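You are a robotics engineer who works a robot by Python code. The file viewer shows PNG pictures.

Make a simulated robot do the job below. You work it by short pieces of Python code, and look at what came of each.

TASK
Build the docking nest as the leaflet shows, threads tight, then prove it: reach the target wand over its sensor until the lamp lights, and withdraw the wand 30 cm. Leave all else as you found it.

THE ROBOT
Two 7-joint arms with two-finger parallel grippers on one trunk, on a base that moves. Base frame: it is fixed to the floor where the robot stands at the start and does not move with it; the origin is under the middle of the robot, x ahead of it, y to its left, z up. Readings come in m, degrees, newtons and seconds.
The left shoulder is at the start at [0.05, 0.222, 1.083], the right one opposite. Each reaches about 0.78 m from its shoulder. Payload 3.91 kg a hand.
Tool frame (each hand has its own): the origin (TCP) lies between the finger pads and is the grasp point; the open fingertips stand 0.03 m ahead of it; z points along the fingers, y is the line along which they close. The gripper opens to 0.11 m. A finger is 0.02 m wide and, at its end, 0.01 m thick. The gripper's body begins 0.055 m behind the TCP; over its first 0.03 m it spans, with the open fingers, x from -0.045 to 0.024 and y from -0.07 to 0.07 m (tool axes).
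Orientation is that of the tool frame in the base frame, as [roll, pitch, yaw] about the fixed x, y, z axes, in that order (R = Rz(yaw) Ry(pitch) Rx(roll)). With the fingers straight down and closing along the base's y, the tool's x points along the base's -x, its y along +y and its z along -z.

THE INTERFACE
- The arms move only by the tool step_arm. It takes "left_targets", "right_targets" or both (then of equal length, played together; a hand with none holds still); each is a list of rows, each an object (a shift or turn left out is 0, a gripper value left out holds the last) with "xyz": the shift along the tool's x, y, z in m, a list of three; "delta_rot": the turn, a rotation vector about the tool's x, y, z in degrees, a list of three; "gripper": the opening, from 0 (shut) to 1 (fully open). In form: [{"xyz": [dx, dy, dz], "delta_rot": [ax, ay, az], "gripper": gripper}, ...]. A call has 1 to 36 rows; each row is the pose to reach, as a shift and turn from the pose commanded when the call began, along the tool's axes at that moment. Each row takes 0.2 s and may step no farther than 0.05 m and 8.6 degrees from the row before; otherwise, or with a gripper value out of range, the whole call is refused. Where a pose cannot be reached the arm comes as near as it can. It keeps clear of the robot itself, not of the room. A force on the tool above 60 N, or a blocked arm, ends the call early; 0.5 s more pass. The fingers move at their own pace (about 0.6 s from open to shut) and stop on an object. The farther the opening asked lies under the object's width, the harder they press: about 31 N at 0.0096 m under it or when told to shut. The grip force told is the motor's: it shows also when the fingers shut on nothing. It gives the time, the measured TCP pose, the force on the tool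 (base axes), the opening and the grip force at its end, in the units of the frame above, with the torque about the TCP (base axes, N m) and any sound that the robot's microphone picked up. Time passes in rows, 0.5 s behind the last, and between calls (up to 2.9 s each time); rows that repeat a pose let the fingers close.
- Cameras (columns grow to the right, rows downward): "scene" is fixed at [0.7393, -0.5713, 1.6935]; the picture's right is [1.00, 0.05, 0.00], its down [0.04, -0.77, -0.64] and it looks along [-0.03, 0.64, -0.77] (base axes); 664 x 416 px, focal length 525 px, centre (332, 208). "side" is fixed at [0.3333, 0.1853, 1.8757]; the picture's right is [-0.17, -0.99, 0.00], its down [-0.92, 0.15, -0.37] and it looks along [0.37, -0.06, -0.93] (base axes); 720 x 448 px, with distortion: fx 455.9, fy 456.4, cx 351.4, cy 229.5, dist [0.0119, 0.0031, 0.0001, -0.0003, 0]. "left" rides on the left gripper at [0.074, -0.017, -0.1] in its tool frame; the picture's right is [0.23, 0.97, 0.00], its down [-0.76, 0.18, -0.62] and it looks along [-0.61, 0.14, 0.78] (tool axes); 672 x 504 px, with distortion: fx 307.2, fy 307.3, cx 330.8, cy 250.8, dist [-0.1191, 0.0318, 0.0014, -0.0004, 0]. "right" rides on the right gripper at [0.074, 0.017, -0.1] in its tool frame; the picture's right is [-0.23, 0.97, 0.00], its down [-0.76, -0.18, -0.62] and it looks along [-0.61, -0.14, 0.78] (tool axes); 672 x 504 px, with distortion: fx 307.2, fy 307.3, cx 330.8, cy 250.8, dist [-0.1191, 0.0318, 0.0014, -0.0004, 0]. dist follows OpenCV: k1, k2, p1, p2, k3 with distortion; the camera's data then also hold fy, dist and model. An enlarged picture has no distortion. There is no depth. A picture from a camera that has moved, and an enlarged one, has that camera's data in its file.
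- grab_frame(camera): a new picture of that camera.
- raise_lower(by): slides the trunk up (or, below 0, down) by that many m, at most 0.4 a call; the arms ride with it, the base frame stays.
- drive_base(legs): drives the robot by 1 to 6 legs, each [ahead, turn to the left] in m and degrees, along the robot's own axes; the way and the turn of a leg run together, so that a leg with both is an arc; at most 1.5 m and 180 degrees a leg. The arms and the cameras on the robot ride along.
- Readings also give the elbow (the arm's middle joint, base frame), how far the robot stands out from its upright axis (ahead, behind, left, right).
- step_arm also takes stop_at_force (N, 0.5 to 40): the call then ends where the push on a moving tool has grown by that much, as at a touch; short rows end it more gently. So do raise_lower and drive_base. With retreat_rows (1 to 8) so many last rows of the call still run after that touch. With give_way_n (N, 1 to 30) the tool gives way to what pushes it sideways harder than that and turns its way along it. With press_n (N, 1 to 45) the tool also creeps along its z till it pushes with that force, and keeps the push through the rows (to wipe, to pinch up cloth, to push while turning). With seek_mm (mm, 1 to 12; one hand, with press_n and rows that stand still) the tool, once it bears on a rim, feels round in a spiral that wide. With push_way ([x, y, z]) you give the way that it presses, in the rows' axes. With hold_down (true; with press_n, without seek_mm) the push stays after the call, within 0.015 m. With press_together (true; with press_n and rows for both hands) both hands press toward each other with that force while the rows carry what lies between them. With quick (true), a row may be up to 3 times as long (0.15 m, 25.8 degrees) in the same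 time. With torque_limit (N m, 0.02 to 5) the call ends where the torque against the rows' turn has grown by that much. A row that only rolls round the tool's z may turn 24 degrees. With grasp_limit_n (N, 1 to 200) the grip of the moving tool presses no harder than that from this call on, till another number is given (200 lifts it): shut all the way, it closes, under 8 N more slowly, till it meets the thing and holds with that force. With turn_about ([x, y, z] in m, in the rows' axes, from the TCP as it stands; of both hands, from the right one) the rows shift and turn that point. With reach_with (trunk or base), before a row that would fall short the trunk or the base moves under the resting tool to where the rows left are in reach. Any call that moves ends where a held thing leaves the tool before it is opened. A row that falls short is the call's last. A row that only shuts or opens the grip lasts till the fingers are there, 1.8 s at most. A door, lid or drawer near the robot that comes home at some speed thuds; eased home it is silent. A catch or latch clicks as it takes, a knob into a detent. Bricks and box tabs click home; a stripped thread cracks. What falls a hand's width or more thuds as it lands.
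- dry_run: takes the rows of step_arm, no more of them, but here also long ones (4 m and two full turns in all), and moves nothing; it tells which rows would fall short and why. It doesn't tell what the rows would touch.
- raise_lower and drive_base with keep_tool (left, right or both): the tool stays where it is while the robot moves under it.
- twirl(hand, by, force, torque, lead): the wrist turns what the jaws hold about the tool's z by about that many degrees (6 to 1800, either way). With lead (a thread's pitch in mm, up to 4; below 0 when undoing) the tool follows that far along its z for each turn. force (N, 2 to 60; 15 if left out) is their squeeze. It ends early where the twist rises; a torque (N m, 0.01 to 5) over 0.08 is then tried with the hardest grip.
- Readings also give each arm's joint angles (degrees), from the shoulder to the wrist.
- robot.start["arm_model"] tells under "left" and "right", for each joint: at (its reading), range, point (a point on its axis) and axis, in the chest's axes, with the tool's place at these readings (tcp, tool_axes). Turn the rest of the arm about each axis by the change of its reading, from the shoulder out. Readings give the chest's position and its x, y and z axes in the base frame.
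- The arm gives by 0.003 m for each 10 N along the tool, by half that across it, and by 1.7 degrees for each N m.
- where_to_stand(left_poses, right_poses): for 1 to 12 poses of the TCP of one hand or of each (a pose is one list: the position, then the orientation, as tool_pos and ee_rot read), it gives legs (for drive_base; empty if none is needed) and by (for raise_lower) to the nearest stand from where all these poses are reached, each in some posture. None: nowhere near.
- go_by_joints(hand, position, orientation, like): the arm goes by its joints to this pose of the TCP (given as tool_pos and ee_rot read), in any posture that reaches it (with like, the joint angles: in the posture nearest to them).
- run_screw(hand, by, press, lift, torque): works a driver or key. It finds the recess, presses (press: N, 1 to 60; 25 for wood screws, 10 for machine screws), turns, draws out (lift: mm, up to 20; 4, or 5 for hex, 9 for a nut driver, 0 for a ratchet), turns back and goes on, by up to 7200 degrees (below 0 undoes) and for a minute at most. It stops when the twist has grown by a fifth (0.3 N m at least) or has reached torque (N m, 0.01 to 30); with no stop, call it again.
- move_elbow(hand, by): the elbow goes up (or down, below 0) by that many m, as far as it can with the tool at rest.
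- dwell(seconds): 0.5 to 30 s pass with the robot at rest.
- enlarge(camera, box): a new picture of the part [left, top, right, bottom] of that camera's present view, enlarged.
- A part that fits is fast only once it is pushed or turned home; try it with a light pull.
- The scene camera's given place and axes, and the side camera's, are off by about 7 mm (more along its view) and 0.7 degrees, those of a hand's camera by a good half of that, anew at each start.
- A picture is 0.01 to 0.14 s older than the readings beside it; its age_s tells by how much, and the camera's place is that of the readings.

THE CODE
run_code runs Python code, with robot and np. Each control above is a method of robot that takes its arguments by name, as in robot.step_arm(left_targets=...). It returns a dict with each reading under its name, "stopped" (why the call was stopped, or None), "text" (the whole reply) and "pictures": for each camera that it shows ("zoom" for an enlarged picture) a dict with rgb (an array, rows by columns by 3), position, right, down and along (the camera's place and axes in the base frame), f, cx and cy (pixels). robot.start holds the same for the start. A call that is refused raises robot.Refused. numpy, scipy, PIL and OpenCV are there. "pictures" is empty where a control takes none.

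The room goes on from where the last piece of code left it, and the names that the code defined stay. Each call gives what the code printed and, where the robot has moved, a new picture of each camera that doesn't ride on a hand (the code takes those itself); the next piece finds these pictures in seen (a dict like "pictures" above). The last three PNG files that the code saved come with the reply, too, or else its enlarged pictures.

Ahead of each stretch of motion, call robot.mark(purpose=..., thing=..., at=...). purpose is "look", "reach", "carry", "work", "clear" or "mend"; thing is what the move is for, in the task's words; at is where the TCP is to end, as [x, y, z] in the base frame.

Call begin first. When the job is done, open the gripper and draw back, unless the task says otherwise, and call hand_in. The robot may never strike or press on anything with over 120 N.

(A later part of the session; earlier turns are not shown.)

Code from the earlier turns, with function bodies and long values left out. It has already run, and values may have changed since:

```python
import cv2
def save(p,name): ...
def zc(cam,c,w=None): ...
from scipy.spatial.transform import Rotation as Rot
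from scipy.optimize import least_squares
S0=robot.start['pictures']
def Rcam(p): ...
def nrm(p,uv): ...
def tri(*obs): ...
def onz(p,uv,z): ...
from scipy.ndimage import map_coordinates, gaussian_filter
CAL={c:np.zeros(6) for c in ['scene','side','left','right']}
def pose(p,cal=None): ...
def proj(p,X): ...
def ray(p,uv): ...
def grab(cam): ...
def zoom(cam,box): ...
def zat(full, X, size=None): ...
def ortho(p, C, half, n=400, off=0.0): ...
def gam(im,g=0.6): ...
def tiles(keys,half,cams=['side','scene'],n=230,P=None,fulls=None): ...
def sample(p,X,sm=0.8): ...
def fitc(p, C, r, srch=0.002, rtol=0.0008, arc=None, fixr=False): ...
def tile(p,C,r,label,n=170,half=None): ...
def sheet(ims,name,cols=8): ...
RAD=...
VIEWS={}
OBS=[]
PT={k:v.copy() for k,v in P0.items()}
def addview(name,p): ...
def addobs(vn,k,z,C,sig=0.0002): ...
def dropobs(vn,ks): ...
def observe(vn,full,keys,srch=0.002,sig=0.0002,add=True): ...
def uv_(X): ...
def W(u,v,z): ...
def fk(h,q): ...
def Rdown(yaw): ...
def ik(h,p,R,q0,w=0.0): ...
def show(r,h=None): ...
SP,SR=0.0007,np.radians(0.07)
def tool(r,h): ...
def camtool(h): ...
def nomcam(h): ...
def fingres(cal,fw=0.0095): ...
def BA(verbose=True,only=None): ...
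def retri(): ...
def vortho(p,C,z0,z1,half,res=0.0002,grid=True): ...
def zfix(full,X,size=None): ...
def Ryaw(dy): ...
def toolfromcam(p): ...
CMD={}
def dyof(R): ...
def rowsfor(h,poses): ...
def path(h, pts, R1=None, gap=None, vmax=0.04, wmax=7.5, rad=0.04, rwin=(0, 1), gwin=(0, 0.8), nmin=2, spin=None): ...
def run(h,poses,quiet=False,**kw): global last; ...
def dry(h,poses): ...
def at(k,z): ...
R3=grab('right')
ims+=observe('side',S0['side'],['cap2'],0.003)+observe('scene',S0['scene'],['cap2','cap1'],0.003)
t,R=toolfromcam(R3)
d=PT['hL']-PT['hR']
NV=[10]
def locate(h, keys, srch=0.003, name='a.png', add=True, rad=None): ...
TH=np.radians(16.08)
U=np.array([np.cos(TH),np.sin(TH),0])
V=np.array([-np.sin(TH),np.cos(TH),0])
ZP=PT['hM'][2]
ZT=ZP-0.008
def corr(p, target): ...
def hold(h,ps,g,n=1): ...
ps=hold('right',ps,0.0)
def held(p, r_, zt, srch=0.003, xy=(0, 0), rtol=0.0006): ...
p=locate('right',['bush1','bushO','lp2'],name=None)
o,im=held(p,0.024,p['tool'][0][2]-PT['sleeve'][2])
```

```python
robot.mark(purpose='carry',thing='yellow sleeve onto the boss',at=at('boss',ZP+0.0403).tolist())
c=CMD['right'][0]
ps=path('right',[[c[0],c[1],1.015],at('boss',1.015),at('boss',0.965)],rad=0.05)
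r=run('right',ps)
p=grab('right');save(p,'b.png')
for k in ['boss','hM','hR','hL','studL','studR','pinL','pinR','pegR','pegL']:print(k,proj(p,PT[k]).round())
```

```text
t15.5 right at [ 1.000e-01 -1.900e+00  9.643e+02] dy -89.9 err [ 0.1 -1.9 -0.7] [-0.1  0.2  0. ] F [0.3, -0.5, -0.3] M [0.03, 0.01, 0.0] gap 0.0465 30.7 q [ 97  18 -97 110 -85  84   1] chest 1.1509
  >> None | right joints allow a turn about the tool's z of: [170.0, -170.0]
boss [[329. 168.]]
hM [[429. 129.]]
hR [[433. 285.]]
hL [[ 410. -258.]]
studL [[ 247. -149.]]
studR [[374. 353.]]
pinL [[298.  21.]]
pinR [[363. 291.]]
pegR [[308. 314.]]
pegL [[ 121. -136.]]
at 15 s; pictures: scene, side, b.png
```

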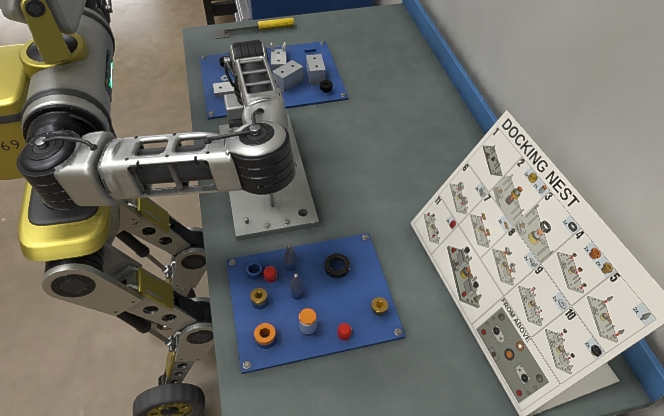

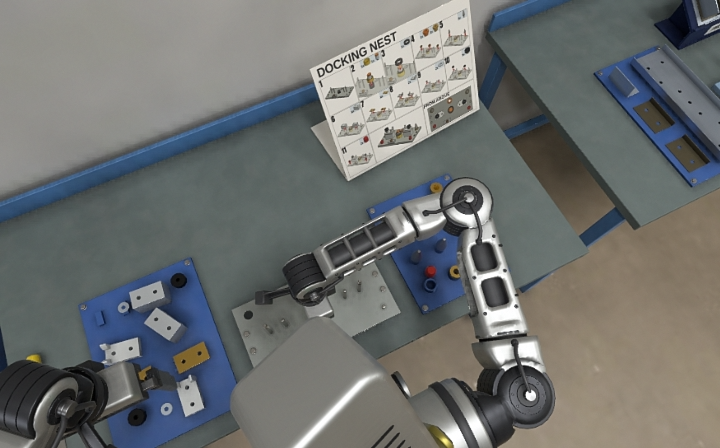

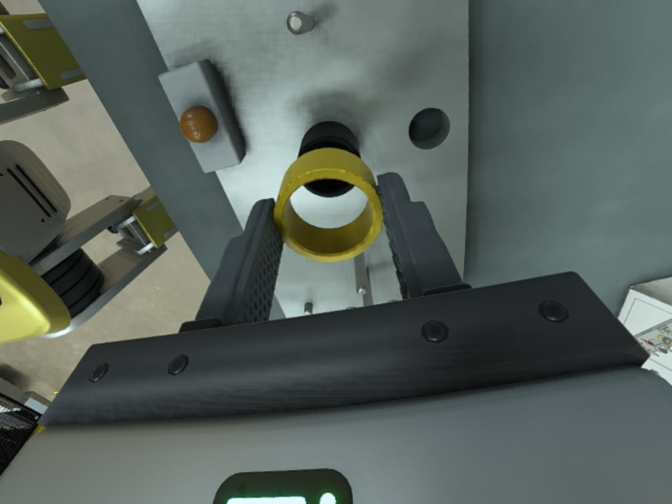

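```python
def PL(u,v,z):
    # plate frame: origin at the boss axis, fitted on the three holes and the boss
    o=np.mean([PT['hL']-0.063*U-0.14*V,PT['hR']-0.063*U+0.14*V,PT['hM']-0.065*U,PT['boss']],0)
    X=o+u*U+v*V;X[2]=z;return X
print([uv_(PT[k]).round(2) for k in['hL','hM','hR','studL','studR','boss']])
PT['pinL']=PL(0.005,0.072,ZP+0.060);PT['pinR']=PL(0.005,-0.072,ZP+0.060);RAD['pinL']=RAD['pinR']=0.002
p=locate('right',['hM','pinL','boss','pinR'],add=False)
o,im=held(p,0.024,0.0166)
z=zfix(p,PT['boss'],0.07);save(np.hstack([im,tile(z,PT['boss'],0.019,'boss',300)]),'b.png')
```

```text
[array([ 62.86, 139.73, 865.31]), array([ 6.4830e+01, -4.0000e-02,  8.6528e+02]), array([  62.81, -139.81,  865.29]), array([  5.06, 107.73, 946.44]), array([   5.07, -107.82,  946.44]), array([  0.  ,   0.  , 894.91])]
R12 res {'hM': 0.21, 'pinL': 0.15, 'boss': 0.05, 'pinR': 0.23} fix [0.1 0.5 0.2] [-0.02  0.02  0.01]
  tool [ -0.   -1.5 964.8] dy -89.86 vs cmd [-0.  -1.5 -0.2] [0.04 0.19 0.06]
  held [ 0.17  0.15 16.6 ] dia 47.46 score 2.7
at 15 s; pictures: a.png, b.png
```

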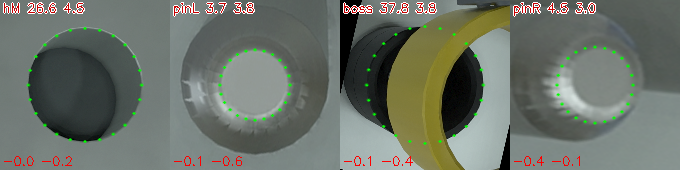

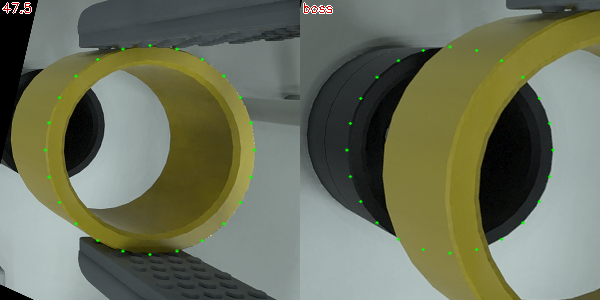

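```python
def aim(p,off,target):
    t,R=p['tool'];return CMD[p['cam']][0]+np.array(target)-(t+R@np.array(off))
def line(h,p1,step,g=None,R=None):
    p0,R0,_=CMD[h];n=max(1,int(np.ceil(np.linalg.norm(p1-p0)/step)))
    rv=np.zeros(3) if R is None else Rot.from_matrix(R0.T@R).as_rotvec()
    return [(p0+(p1-p0)*i/n,R0@Rot.from_rotvec(rv*i/n).as_matrix(),g) for i in range(1,n+1)]
off=[0.0001,0.00015,0.0403]
r=run('right',path('right',[aim(p,off,at('boss',0.899))],vmax=0.015))
p=locate('right',['hM','pinL'],add=False)
t,R=p['tool'];print('sleeve bottom',uv_(t+R@off).round(2))
save(p,'b.png')
```

```text
t16.4 right at [-8.000e-01 -2.000e-01  9.398e+02] dy -89.9 err [-0.8 -1.6  0.3] [-0.1  0.2  0. ] F [0.4, -0.3, -0.7] M [-0.02, -0.01, 0.0] gap 0.0465 30.7 q [ 95  18 -99 110 -88  81   1] chest 1.1509
  >> None | right joints allow a turn about the tool's z of: [170.0, -170.0]
R13 res {'hM': 0.13, 'pinL': 0.2} fix [1.1 0.6 0.1] [-0.01 -0.01 -0.03]
  tool [-6.000e-01  3.000e-01  9.395e+02] dy -89.82 vs cmd [-0.6 -1.  -0. ] [0.03 0.2  0.1 ]
sleeve bottom [-6.1000e-01  5.1000e-01  8.9922e+02]
at 16 s; pictures: scene, side, a.png, b.png
```

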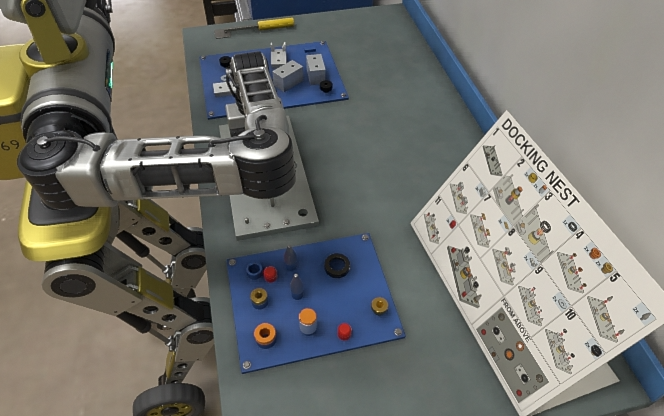

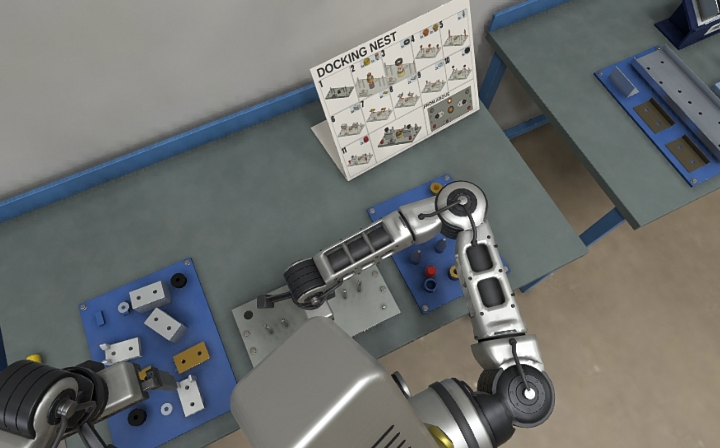

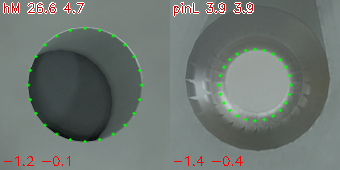

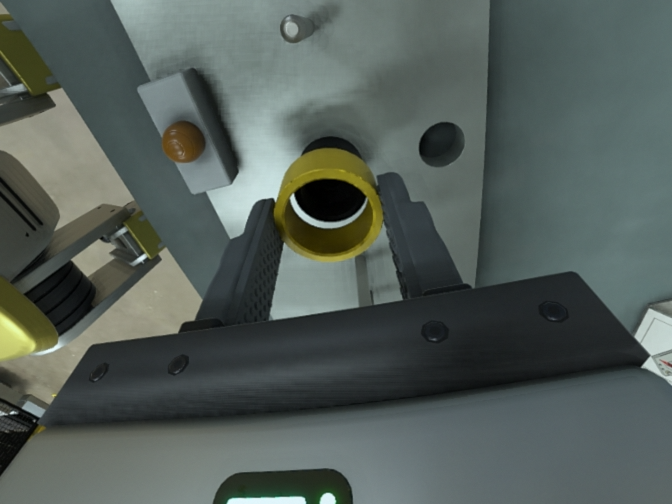

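```python
def down(h,xy,z1,first=0.003,step=0.005):
    p0,R0,_=CMD[h];a=np.array([xy[0],xy[1],p0[2]-first]);b=np.array([xy[0],xy[1],z1])
    n=max(1,int(np.ceil((a[2]-z1)/step)))
    return [(a+(b-a)*i/n,R0.copy(),None) for i in range(n+1)]
g=aim(p,off,at('boss',ZP-0.002))
r=run('right',down('right',g,g[2]),stop_at_force=10)
p=locate('right',['hM','pinL'],add=False)
t,R=p['tool'];print('sleeve bottom',uv_(t+R@off).round(2))
o,im=held(p,0.024,0.0166);save(p,'b.png')
```

```text
t18.3 right at [-9.000e-01 -2.000e-01  9.058e+02] dy -89.9 err [-1.5 -1.   2.2] [ 0.  -0.1  0. ] F [-0.5, -1.3, 5.1] M [0.0, -0.12, -0.03] gap 0.0465 31.0 q [  91   17 -102  108  -93   79    2] chest 1.151
  >> None | right joints allow a turn about the tool's z of: [170.0, -170.0]
R14 res {'hM': 0.27, 'pinL': 0.35} fix [-0.  1.  0.] [-0.02  0.01 -0.06]
  tool [3.00e-01 3.00e-01 9.06e+02] dy -89.88 vs cmd [-0.3 -0.6  2.4] [ 0.02 -0.02  0.04]
sleeve bottom [5.0000e-01 3.7000e-01 8.6569e+02]
  held [ 0.18  0.13 16.6 ] dia 47.43 score 3.4
at 18 s; pictures: scene, side, a.png, b.png
```

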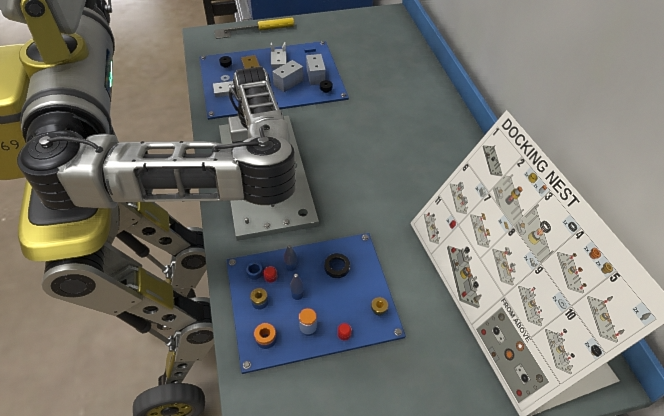

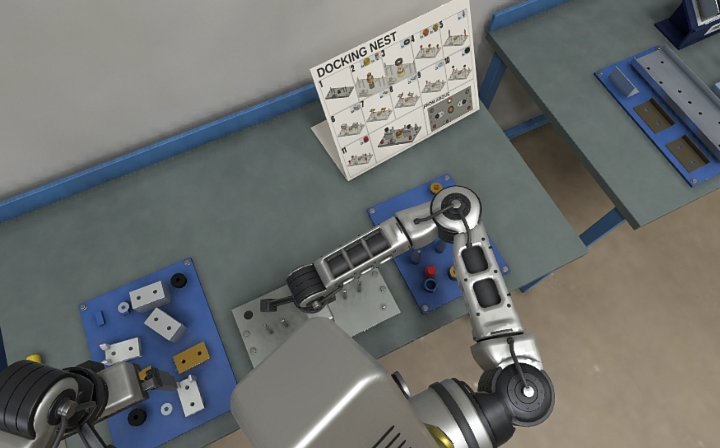

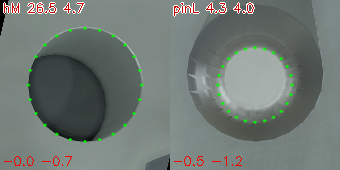

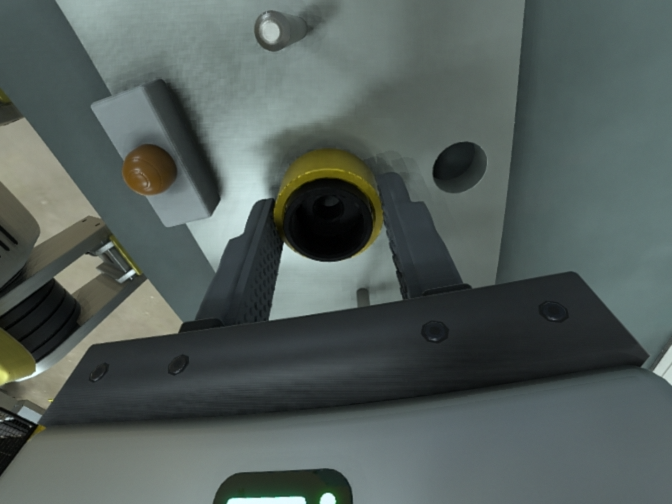

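```python
def leave(h,gopen,pts,R1=None,gap=None,rad=0.05,rwin=(0.2,0.9),gwin=(0.3,0.6),vmax=0.04):
    p0,R0,_=CMD[h]
    ps=[(p0.copy(),R0.copy(),gopen/0.11)]
    return ps+path(h,pts,R1,gap=gap,rad=rad,rwin=rwin,gwin=gwin,vmax=vmax)
def up(h,z):c=CMD[h][0];return np.array([c[0],c[1],z])
RAD['sensor']=0.0135
robot.mark(purpose='clear',thing='yellow sleeve',at=up('right',0.93).tolist())
r=run('right',hold('right',[],0.060/0.11),quiet=True)
robot.mark(purpose='reach',thing='sensor',at=at('sensor',0.927).tolist())
r=run('right',path('right',[up('right',1.01),at('sensor',1.01),at('sensor',0.955)],gap=0.046,gwin=(0.3,0.6),rad=0.05))
p=locate('right',['bush1','bushO','lp2','bush2','tR2','tR3'],add=True)
z=zfix(p,PT['sensor'],0.05);C,r_,s=fitc(z,at('sensor',ZT+0.054),0.0135,0.002,0.0015);print(uv_(C),r_,s,uv_(PT['sensor']))
save(tile(z,C,r_,'sensor',400),'c.png');save(p,'b.png')
```

```text
t22.9 right at [  20.4 -400.8  954.1] dy -89.9 err [ 0.2 -1.4 -0.9] [-0.  0.  0.] F [-0.1, 0.1, -0.1] M [0.0, -0.01, -0.01] gap 0.0453 0.0 q [ 92  84 -93 109 -90  88 -65] chest 1.1525
  >> None | right joints allow a turn about the tool's z of: [230.0, -100.0]
R15 res {'bush1': 0.12, 'bushO': 0.15, 'lp2': 0.18, 'bush2': 0.15, 'tR2': 0.13, 'tR3': 0.3} fix [-0.2  1.8 -0.6] [-0.01  0.06  0.01]
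  tool [  19.2 -400.3  955. ] dy -89.89 vs cmd [-0.9 -0.9 -0. ] [0.16 0.02 0.03]
[  20.03459002 -398.84473734  911.28411139] 0.014328296042692097 3.6907098837633234 [  20.18636928 -399.4224991   911.11257293]
at 23 s; pictures: scene, side, a.png, c.png, b.png
```

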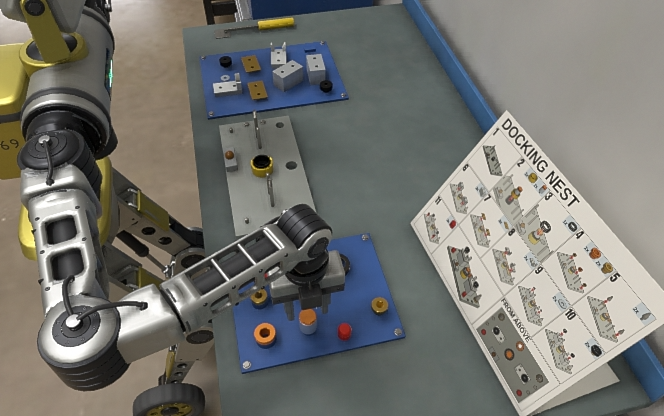

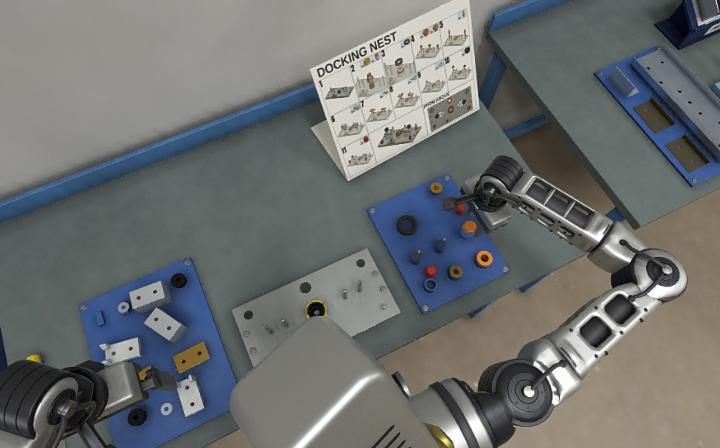

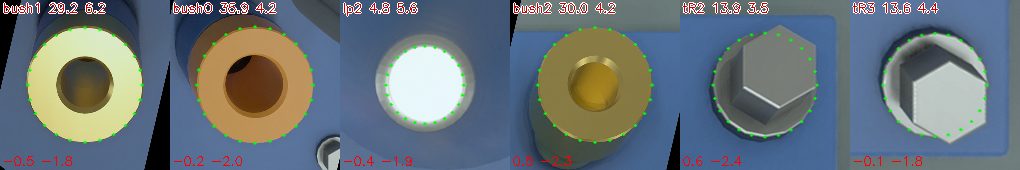

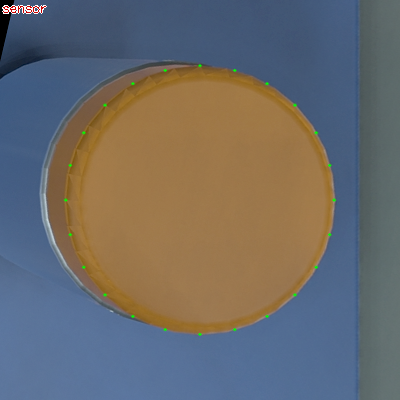

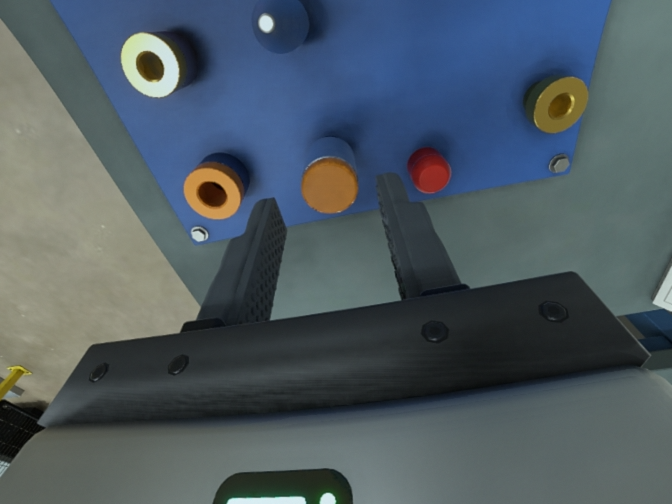

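```python
ims=[]
for c in['scene','side']:
    z=zat(S0[c],PT['boss'])
    for d in(0.012,0.016,0.020):
        C=at('boss',PT['boss'][2]-d);im=gam(ortho(z,C,0.025,300),0.4).copy()
        cv2.circle(im,(150,150),int(0.0152/0.025*150),(0,255,0),1);cv2.circle(im,(150,150),int(0.007/0.025*150),(0,255,0),1);ims.append(im)
sheet(ims,'a.png',3)
```

```text
at 23 s; pictures: a.png
```

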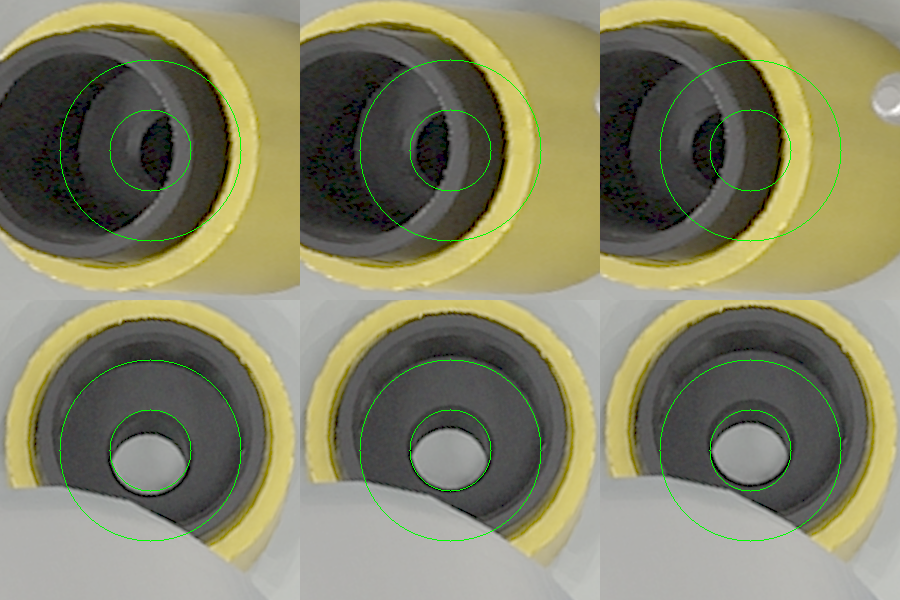

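```python
PT['sensor']=W(0.0200,-0.3994,ZT+0.054)
r=run('right',hold('right',path('right',[aim(p,[0,0,0],at('sensor',0.9235))],vmax=0.02),0.0))
p=locate('right',['bush1','bushO','lp2','bush2'],add=False,name=None)
ztop=p['tool'][0][2]-PT['sensor'][2]
o,im=held(p,0.0143,ztop+0.0012);save(im,'c.png')
if abs(o[0])<0.0015 and r['right_finger_gap']>0.025:
    robot.mark(purpose='carry',thing='sensor into the boss',at=at('boss',0.932).tolist())
    r=run('right',path('right',[up('right',1.035),at('boss',1.035),at('boss',0.972)],rad=0.05))
    p=locate('right',['hM','pinL'],add=False)
    o,im2=held(p,0.0143,ztop+0.0012);save(np.hstack([im,im2]),'c.png');save(p,'b.png')
```

```text
t24.6 right at [  20.2 -400.   924.1] dy -89.9 err [-0.8 -1.5  0.6] [0.1 0.  0. ] F [0.5, 0.6, 0.0] M [-0.03, -0.01, -0.01] gap 0.029 31.3 q [ 88  83 -95 109 -93  83 -64] chest 1.1525
  >> None | right joints allow a turn about the tool's z of: [230.0, -100.0]
R16 res {'bush1': 0.12, 'bushO': 0.22, 'lp2': 0.1, 'bush2': 0.05} fix [-0.9  0.2  0.4] [-0.03  0.04 -0.03]
  tool [  20.  -398.4  923.1] dy -89.92 vs cmd [-0.9  0.2 -0.4] [0.1  0.05 0.  ]
  held [-1.08  0.04 13.03] dia 28.79 score 3.2
t28.2 right at [-1.000e-01 -1.700e+00  9.725e+02] dy -89.9 err [-0.1 -1.7  0.5] [0.1 0.1 0. ] F [0.7, -0.3, 0.0] M [0.0, -0.01, 0.02] gap 0.029 30.8 q [ 99  18 -96 110 -83  84   1] chest 1.1496
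  >> None | right joints allow a turn about the tool's z of: [170.0, -170.0]
R17 res {'hM': 0.12, 'pinL': 0.12} fix [-0.2  0.2 -0.1] [-0.01  0.02 -0.03]
  tool [-1.000e+00 -6.000e-01  9.733e+02] dy -89.94 vs cmd [-1.  -0.6  1.3] [ 0.09  0.08 -0.02]
  held [-1.06  0.04 13.03] dia 28.73 score 3.1
at 28 s; pictures: scene, side, a.png, c.png, b.png
```

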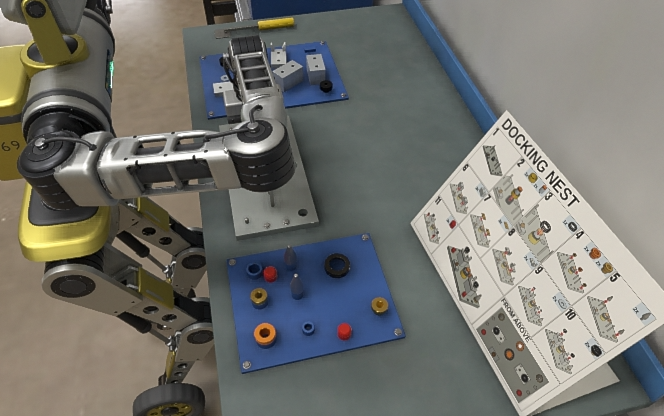

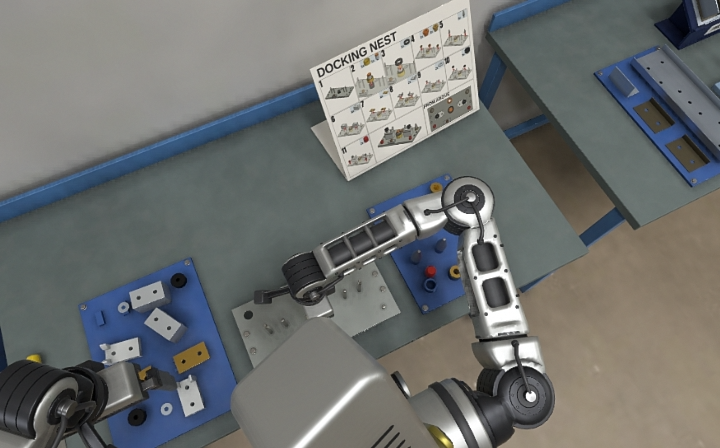

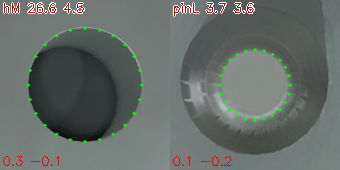

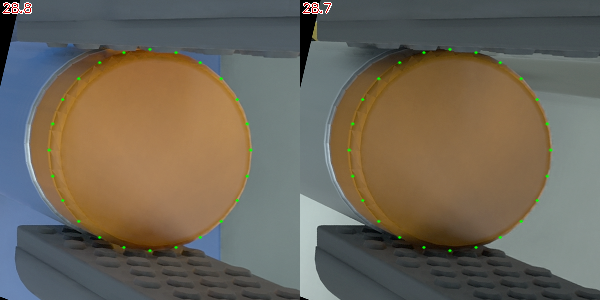

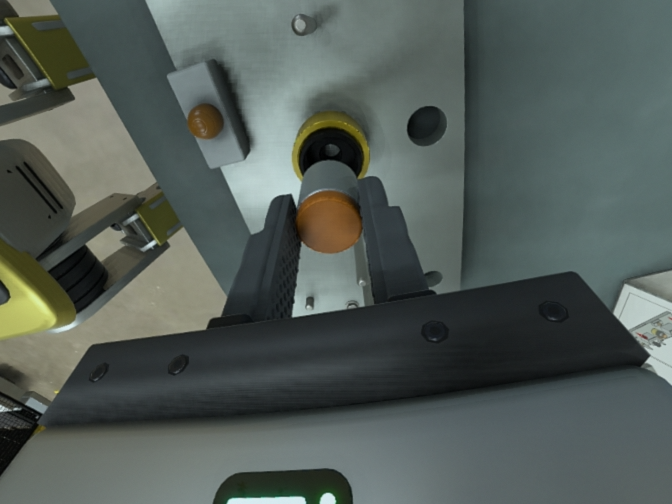

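```python
def heldarc(p,r_,zt,xy=(0,0),srch=0.002,w=70):
    t,R=toolfromcam(p);C=t+R@np.array([xy[0],xy[1],zt]);o_,_=pose(p);d=o_-C;a=np.degrees(np.arctan2(d@V,d@U))
    z=zfix(p,C,2*(r_+srch)*1.2);C2,r2,s=fitc(z,C,r_,srch,arc=(a-w,a+w),fixr=True)
    o=R.T@(C2-t);print('  low end',(o*1000).round(2),'score %.1f'%s)
    return o,tile(z,C2,r2,'%.1f'%(r2*2000),n=300)
o2,im=heldarc(p,0.015,0.0515,(-0.001,0),0.001);save(im,'c.png')
off=[-0.00105,0,0.052]
r=run('right',path('right',[aim(p,off,at('boss',0.899))],vmax=0.015))
p=locate('right',['hM','pinL'],add=False)
t,R=p['tool'];print('body bottom',uv_(t+R@off).round(2))
g=aim(p,off,at('boss',0.875))
r=run('right',down('right',g,g[2],step=0.004),stop_at_force=15)
p=locate('right',['hM','pinL'],add=False)
t,R=p['tool'];print('body bottom',uv_(t+R@off).round(2))
o,im2=held(p,0.0143,ztop+0.0012);save(np.hstack([im,im2]),'c.png');save(p,'b.png')
```

```text
low end [-1.50e+00  2.00e-02  5.15e+01] score 6.6
t29.0 right at [1.200e+00 1.000e-01 9.503e+02] dy -89.9 err [ 0.2 -1.4  0.6] [0.1 0.  0. ] F [-0.3, -0.5, -0.8] M [-0.01, 0.01, 0.0] gap 0.029 30.8 q [ 96  18 -98 109 -86  82   1] chest 1.1496
  >> None | right joints allow a turn about the tool's z of: [170.0, -170.0]
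R18 res {'hM': 0.15, 'pinL': 0.17} fix [0.8 0.  0.2] [-0.02 -0.02 -0.03]
  tool [5.000e-01 1.100e+00 9.503e+02] dy -89.85 vs cmd [-0.5 -0.4  0.6] [0.11 0.09 0.07]
body bottom [5.000e-01 1.500e-01 8.983e+02]
t30.7 right at [8.000e-01 1.200e+00 9.312e+02] dy -89.9 err [ 0.2 -0.2  4.8] [0.1 0.  0. ] F [-2.4, 0.4, 8.9] M [-0.15, 0.0, -0.02] gap 0.029 30.3 q [  94   18 -100  109  -89   80    1] chest 1.1502
  >> None | right joints allow a turn about the tool's z of: [170.0, -170.0] | heard: snap
R19 res {'hM': 0.13, 'pinL': 0.16} fix [-1.   1.5 -0.2] [ 0.01  0.03 -0.03]
  tool [-1.000e-01  1.100e+00  9.317e+02] dy -89.87 vs cmd [-0.6 -0.2  5.2] [0.14 0.05 0.05]
body bottom [-1.0000e-01  2.3000e-01  8.7967e+02]
  held [-1.07  0.05 13.03] dia 28.75 score 3.4
at 31 s; pictures: scene, side, a.png, c.png, b.png
```

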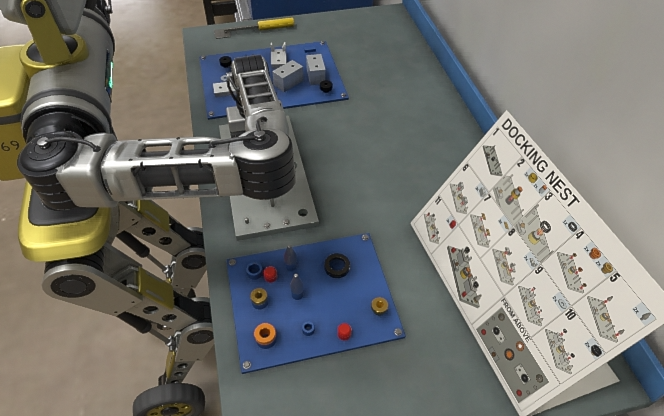

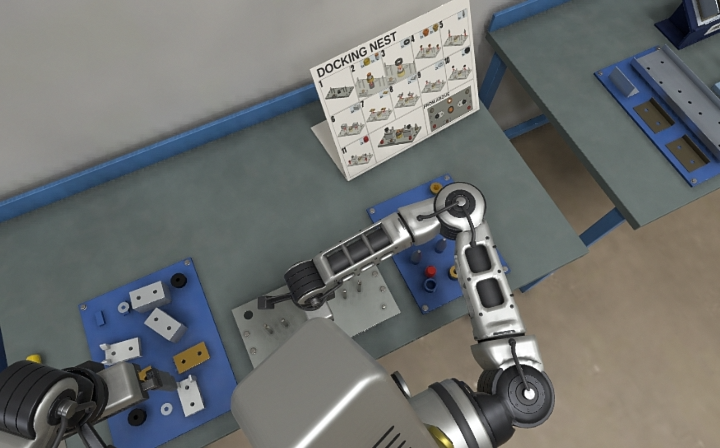

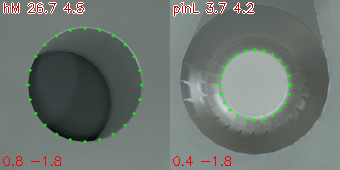

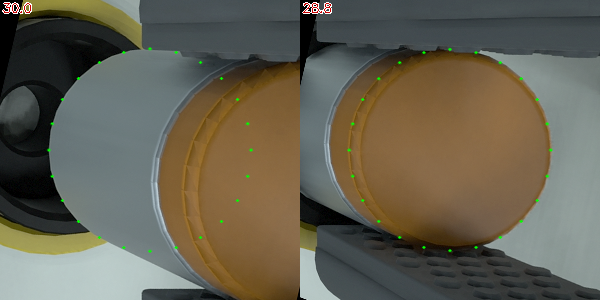

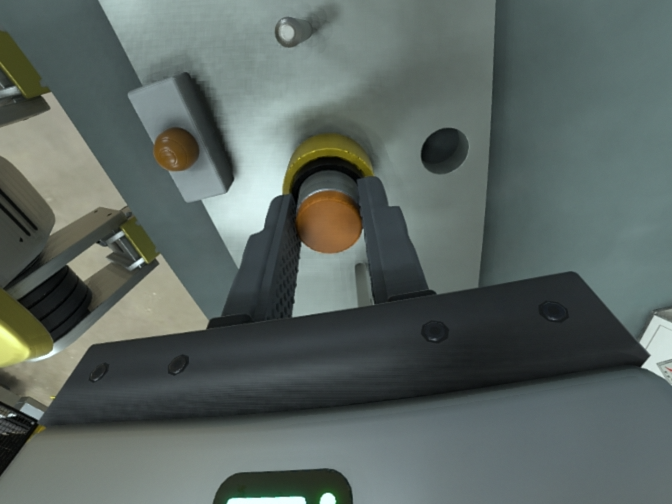

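```python
PT['sensorT']=at('boss',p['tool'][0][2]-ztop);print(PT['sensorT'])
robot.mark(purpose='clear',thing='sensor',at=up('right',0.96).tolist())
r=run('right',hold('right',[],0.042/0.11))
robot.mark(purpose='reach',thing='ring nut',at=at('ringnut',0.890).tolist())
r=run('right',path('right',[up('right',1.005),at('ringnut',1.005),at('ringnut',0.925)],Ryaw(-79.7),gap=0.064,gwin=(0.3,0.6),rwin=(0.2,0.8),rad=0.05))
p=locate('right',['bush1','lp1','lp2','bush2','tR1','tR4'],add=True)
def fitpoly(p,C,Rc,n=12,a0=0,srch=0.002,asr=15,rtol=0.0008,skip=None):
    # regular n-gon, circumradius Rc; a0 = angle of a vertex from U toward V
    C=np.array(C,float);st=0.0001;m=int((Rc+rtol+srch+0.001)/st);s=np.arange(-m,m+1)*st
    im,ok=sample(p,C+s[:,None,None]*U+s[None,:,None]*V);im=gaussian_filter(im,(1.5,1.5,0))
    gu=np.gradient(im,axis=0)*ok[...,None];gv=np.gradient(im,axis=1)*ok[...,None]
    k=np.repeat(np.arange(n),10);t=np.tile(np.linspace(-.9,.9,10),n)
    def sc(x,order=1):
        an=np.radians(x[3])+(k+.5)*2*np.pi/n;ap=x[2]/1000*np.cos(np.pi/n);hs=x[2]/1000*np.sin(np.pi/n)*t
        i=(x[0]/1000+ap*np.cos(an)-hs*np.sin(an))/st+m;j=(x[1]/1000+ap*np.sin(an)+hs*np.cos(an))/st+m
        if order==0:
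            i=np.rint(i).astype(int).clip(0,2*m);j=np.rint(j).astype(int).clip(0,2*m);g=gu[i,j]*np.cos(an)[:,None]+gv[i,j]*np.sin(an)[:,None]
        else:g=np.stack([map_coordinates(gu[...,c],[i,j],order=1)*np.cos(an)+map_coordinates(gv[...,c],[i,j],order=1)*np.sin(an) for c in range(3)],-1)
        return np.sqrt(np.linalg.norm(g,axis=-1)).mean()
    g1=np.arange(-srch,srch+1e-9,0.0003)*1000
    best=max(((sc((a,b,rr,an),0),a,b,rr,an) for a in g1 for b in g1 for rr in np.arange(Rc-rtol,Rc+rtol+1e-9,0.0004)*1000 for an in np.arange(a0-asr,a0+asr+.1,3)))
    from scipy.optimize import minimize
    x0=np.array(best[1:]);res=minimize(lambda x:-sc(x),x0,method='Nelder-Mead',options=dict(xatol=0.01,initial_simplex=np.vstack([x0,x0+np.diag([.15,.15,.15,1.])])))
    x=res.x;C2=C+(x[0]*U+x[1]*V)/1000;half=Rc*1.3
    im=gam(ortho(p,C2,half,400),0.5).copy()
    for kk in range(n):
        an=np.radians(x[3])+kk*2*np.pi/n;cv2.circle(im,(int(round(199.5-x[2]/1000/half*200*np.sin(an))),int(round(199.5-x[2]/1000/half*200*np.cos(an)))),2,(0,255,0),-1)
    print('  poly',uv_(C2).round(2),'Rc %.2f a %.1f score %.1f'%(x[2],x[3],-res.fun))
    return C2,x[2]/1000,x[3],im
z=zfix(p,PT['ringnut'],0.07);C,Rc,an,im=fitpoly(z,at('ringnut',0.872),0.0245,a0=-4.7,asr=6)
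z2=zat(S0['side'],PT['ringnut']);C2,_,_,im2=fitpoly(z2,at('ringnut',0.872),0.0245,a0=-4.7,asr=6)
X,e=tri((z,proj(z,C)[0]),(z2,proj(z2,C2)[0]));print(uv_(X),e)
save(np.hstack([im,im2]),'c.png');save(p,'b.png')
```

```text
[0.55700713 0.22864678 0.91984416]
t31.7 right at [7.000e-01 1.200e+00 9.312e+02] dy -89.9 err [ 0.1 -0.1  4.8] [0.1 0.  0. ] F [-0.1, -0.6, 0.0] M [-0.03, 0.01, 0.0] gap 0.042 0.1 q [  94   18 -100  109  -89   80    1] chest 1.1499
  >> None | right joints allow a turn about the tool's z of: [170.0, -170.0]
t35.0 right at [ 100.3 -283.1  925.9] dy -79.7 err [-0.2 -0.7  0.9] [-0.1 -0.   0. ] F [0.3, 1.1, 0.1] M [-0.02, 0.01, -0.04] gap 0.0641 0.0 q [ 90  58 -98  99 -91  82 -59] chest 1.1561
  >> None | right joints allow a turn about the tool's z of: [230.0, -110.0]
out tR4
R20 res {'bush1': 0.12, 'lp1': 0.22, 'lp2': 0.38, 'bush2': 2.61, 'tR1': 0.65} fix [-0.   1.   1.2] [0.04 0.08 0.09]
  tool [  99.9 -282.5  925.6] dy -79.54 vs cmd [-0.6 -0.1  0.6] [ 0.05 -0.01  0.16]
  poly [ 100.83 -281.63  872.  ] Rc 24.70 a -4.8 score 3.3
  poly [ 100.94 -281.62  872.  ] Rc 24.15 a -3.6 score 1.6
[ 100.84478597 -281.52944833  872.25127195] [np.float64(1.9962151094357223e-05), np.float64(1.9962151094312625e-05)]
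at 35 s; pictures: scene, side, a.png, c.png, b.png
```

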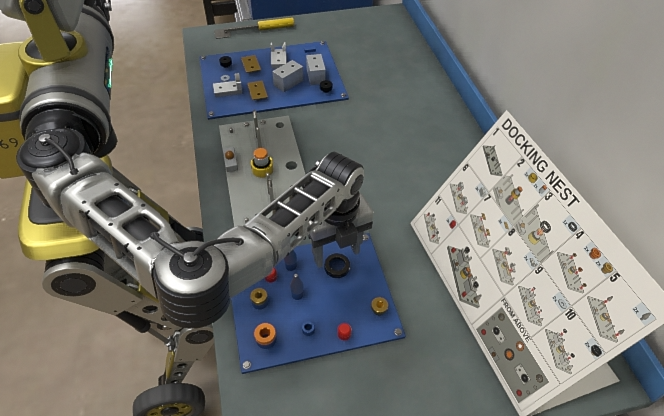

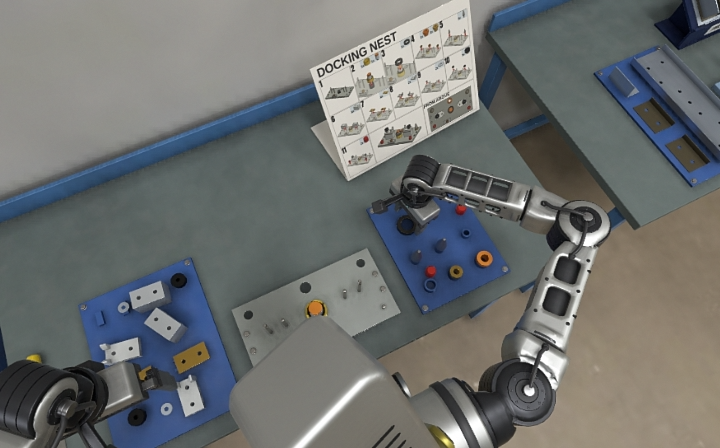

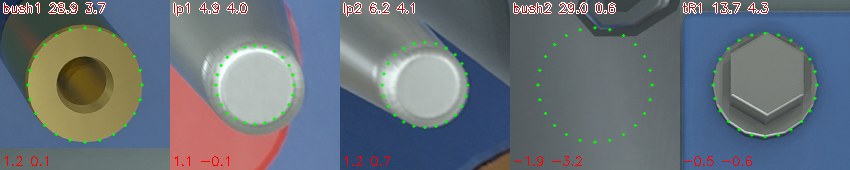

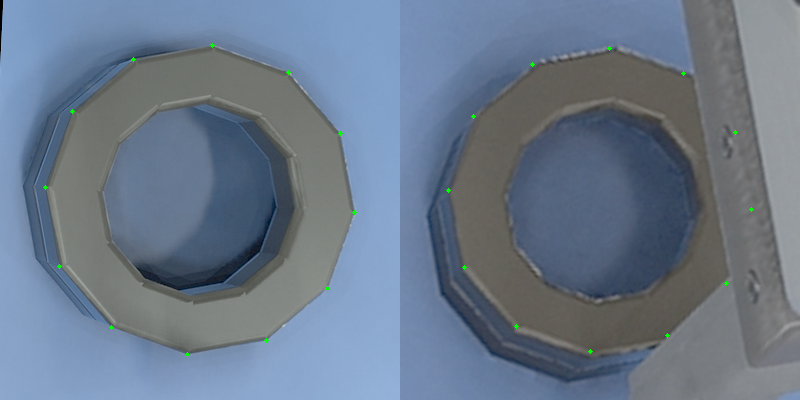

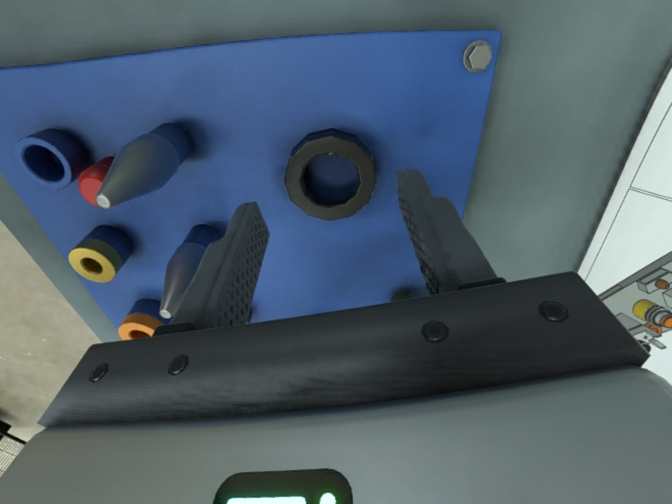

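```python
dropobs('R20',['bush2','lp1','lp2'])
PT['ringnut']=W(0.10085,-0.2816,ZT+0.015)
r=run('right',hold('right',path('right',[aim(p,[0,0,0],at('ringnut',0.8905))],vmax=0.02),0.0))
p=locate('right',['bush1','lp1','tR1'],add=False,name=None)
ztop=p['tool'][0][2]-PT['ringnut'][2]
def heldpoly(p,Rc,zt,a0=None,asr=4):
    t,R=toolfromcam(p);C=t+R@np.array([0,0,zt]);z=zfix(p,C,Rc*3)
    C2,Rc,an,im=fitpoly(z,C,Rc,a0=(dyof(R)+15) if a0 is None else a0,asr=asr,rtol=0.0004)
    o=R.T@(C2-t);print('  held',(o*1000).round(2),'rel angle',round((an-dyof(R))%30,1));return o,im
o,im=heldpoly(p,0.0247,ztop)
if abs(o[0])<0.002 and r['right_finger_gap']>0.04:
    robot.mark(purpose='carry',thing='ring nut over the sensor onto the boss',at=at('boss',0.928).tolist())
    off=[o[0],o[1],ztop+0.015];dxy=CMD['right'][1]@np.array([o[0],o[1],0])
    r=run('right',path('right',[up('right',1.008),at('boss',1.008)-dxy,at('boss',0.9245+off[2])-dxy],rad=0.04))
    p=locate('right',['hM','pinL'],add=False)
    o,im2=heldpoly(p,0.0247,ztop);save(np.hstack([im,im2]),'c.png');save(p,'b.png')
    t,R=p['tool'];print('nut bottom',uv_(t+R@off).round(2))
```

```text
t36.8 right at [ 101.8 -283.6  889.6] dy -79.8 err [ 0.4 -2.2 -0.3] [-0.1 -0.  -0.1] F [-0.1, 0.0, 0.0] M [0.0, 0.0, -0.01] gap 0.0476 31.0 q [ 86  57 -99  98 -94  78 -59] chest 1.1561
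  >> None | right joints allow a turn about the tool's z of: [230.0, -110.0]
R21 res {'bush1': 0.12, 'lp1': 0.11, 'tR1': 0.09} fix [-0.4  0.6  0. ] [-0.01  0.03 -0.02]
  tool [ 101.2 -282.3  889.9] dy -79.70 vs cmd [-0.2 -0.8 -0.1] [-0.12 -0.    0.  ]
  poly [ 101.34 -281.7   872.28] Rc 24.54 a -64.5 score 3.1
  held [ 0.55  0.25 17.58] rel angle 15.2
t40.0 right at [ 5.000e-01 -1.200e+00  9.582e+02] dy -79.8 err [ 0.6 -0.6  1.1] [-0.1 -0.  -0.1] F [0.2, -0.1, -0.2] M [0.0, 0.03, 0.03] gap 0.0476 31.0 q [ 94  18 -96 110 -88  84  -9] chest 1.1563
  >> None | right joints allow a turn about the tool's z of: [180.0, -160.0]
R22 res {'hM': 0.09, 'pinL': 0.12} fix [-0.   1.4  0.5] [ 0.01 -0.01 -0.01]
  tool [-9.000e-01 -1.200e+00  9.577e+02] dy -79.82 vs cmd [-0.7 -0.7  0.6] [-0.01 -0.01 -0.12]
  poly [-7.2000e-01 -5.2000e-01  9.4012e+02] Rc 24.63 a -65.2 score 3.6
  held [ 0.69  0.27 17.58] rel angle 14.6
nut bottom [-7.2000e-01 -6.6000e-01  9.2512e+02]
at 40 s; pictures: scene, side, a.png, c.png, b.png
```

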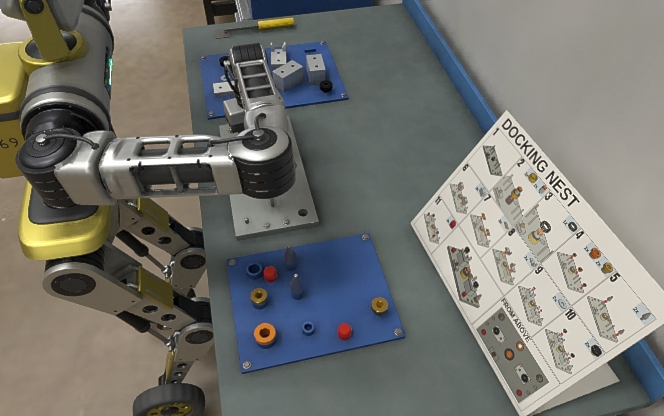

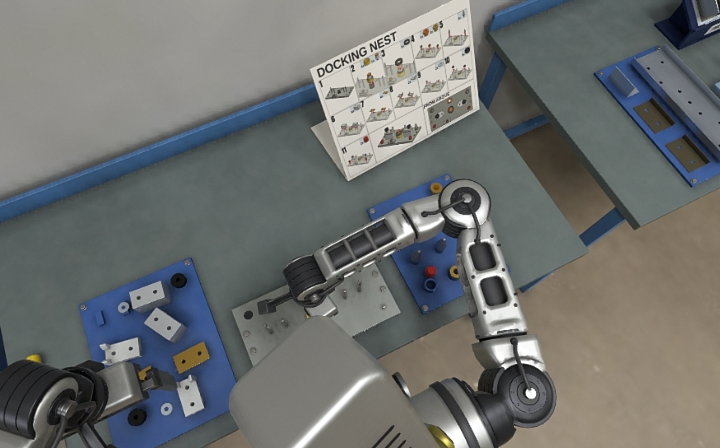

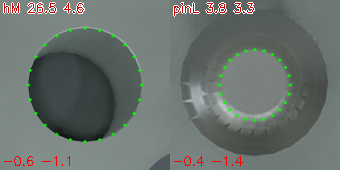

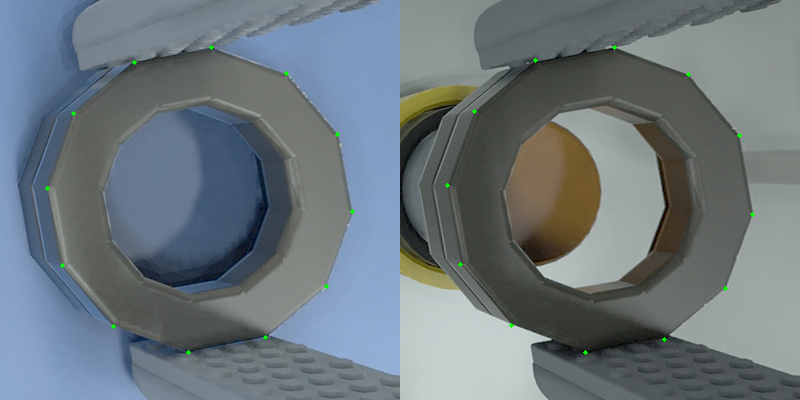

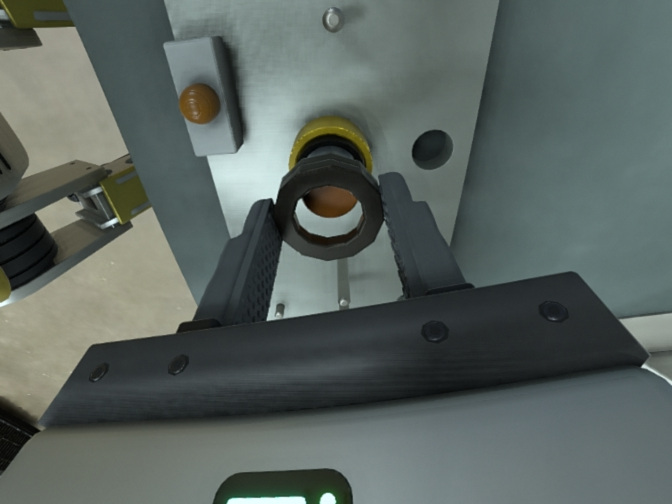

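```python
off=[0.0006,0.00025,ztop+0.015]
g=aim(p,off,at('boss',0.888))
r=run('right',down('right',g,g[2],step=0.003),stop_at_force=6)
p=locate('right',['hM','pinL'],add=False)
o,im2=heldpoly(p,0.0247,ztop);save(im2,'c.png');save(p,'b.png')
t,R=p['tool'];print('nut bottom',uv_(t+R@off).round(2))
```

```text
t43.1 right at [-1.000e-01  6.000e-01  9.269e+02] dy -79.8 err [-0.7  0.6  6.9] [-0.1 -0.  -0.1] F [-0.4, 0.7, 0.5] M [0.04, 0.01, 0.02] gap 0.0476 30.9 q [ 91  18 -99 109 -92  82  -9] chest 1.1563
  >> stopped in row 13 (right hand): the force on the tool changed by as much as was asked; the commanded pose now lies on the row's line, as far along as the tool got | right joints allow a turn about the tool's z of: [180.0, -160.0] | stopped in row 13 (right hand): the force on the tool changed by as much as was asked; the commanded pose now lies on the row's line, as far along as the tool got
R23 res {'hM': 0.13, 'pinL': 0.19} fix [0.2 1.3 0.3] [-0.   -0.   -0.03]
  tool [-2.000e-01  4.000e-01  9.266e+02] dy -79.65 vs cmd [-0.8  0.4  6.6] [-0.07 -0.07  0.05]
  poly [-1.0000e-02  1.1600e+00  9.0901e+02] Rc 24.59 a -65.1 score 3.6
  held [ 0.71  0.28 17.58] rel angle 14.6
nut bottom [-1.0000e-02  1.0300e+00  8.9401e+02]
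at 43 s; pictures: scene, side, a.png, c.png, b.png
```

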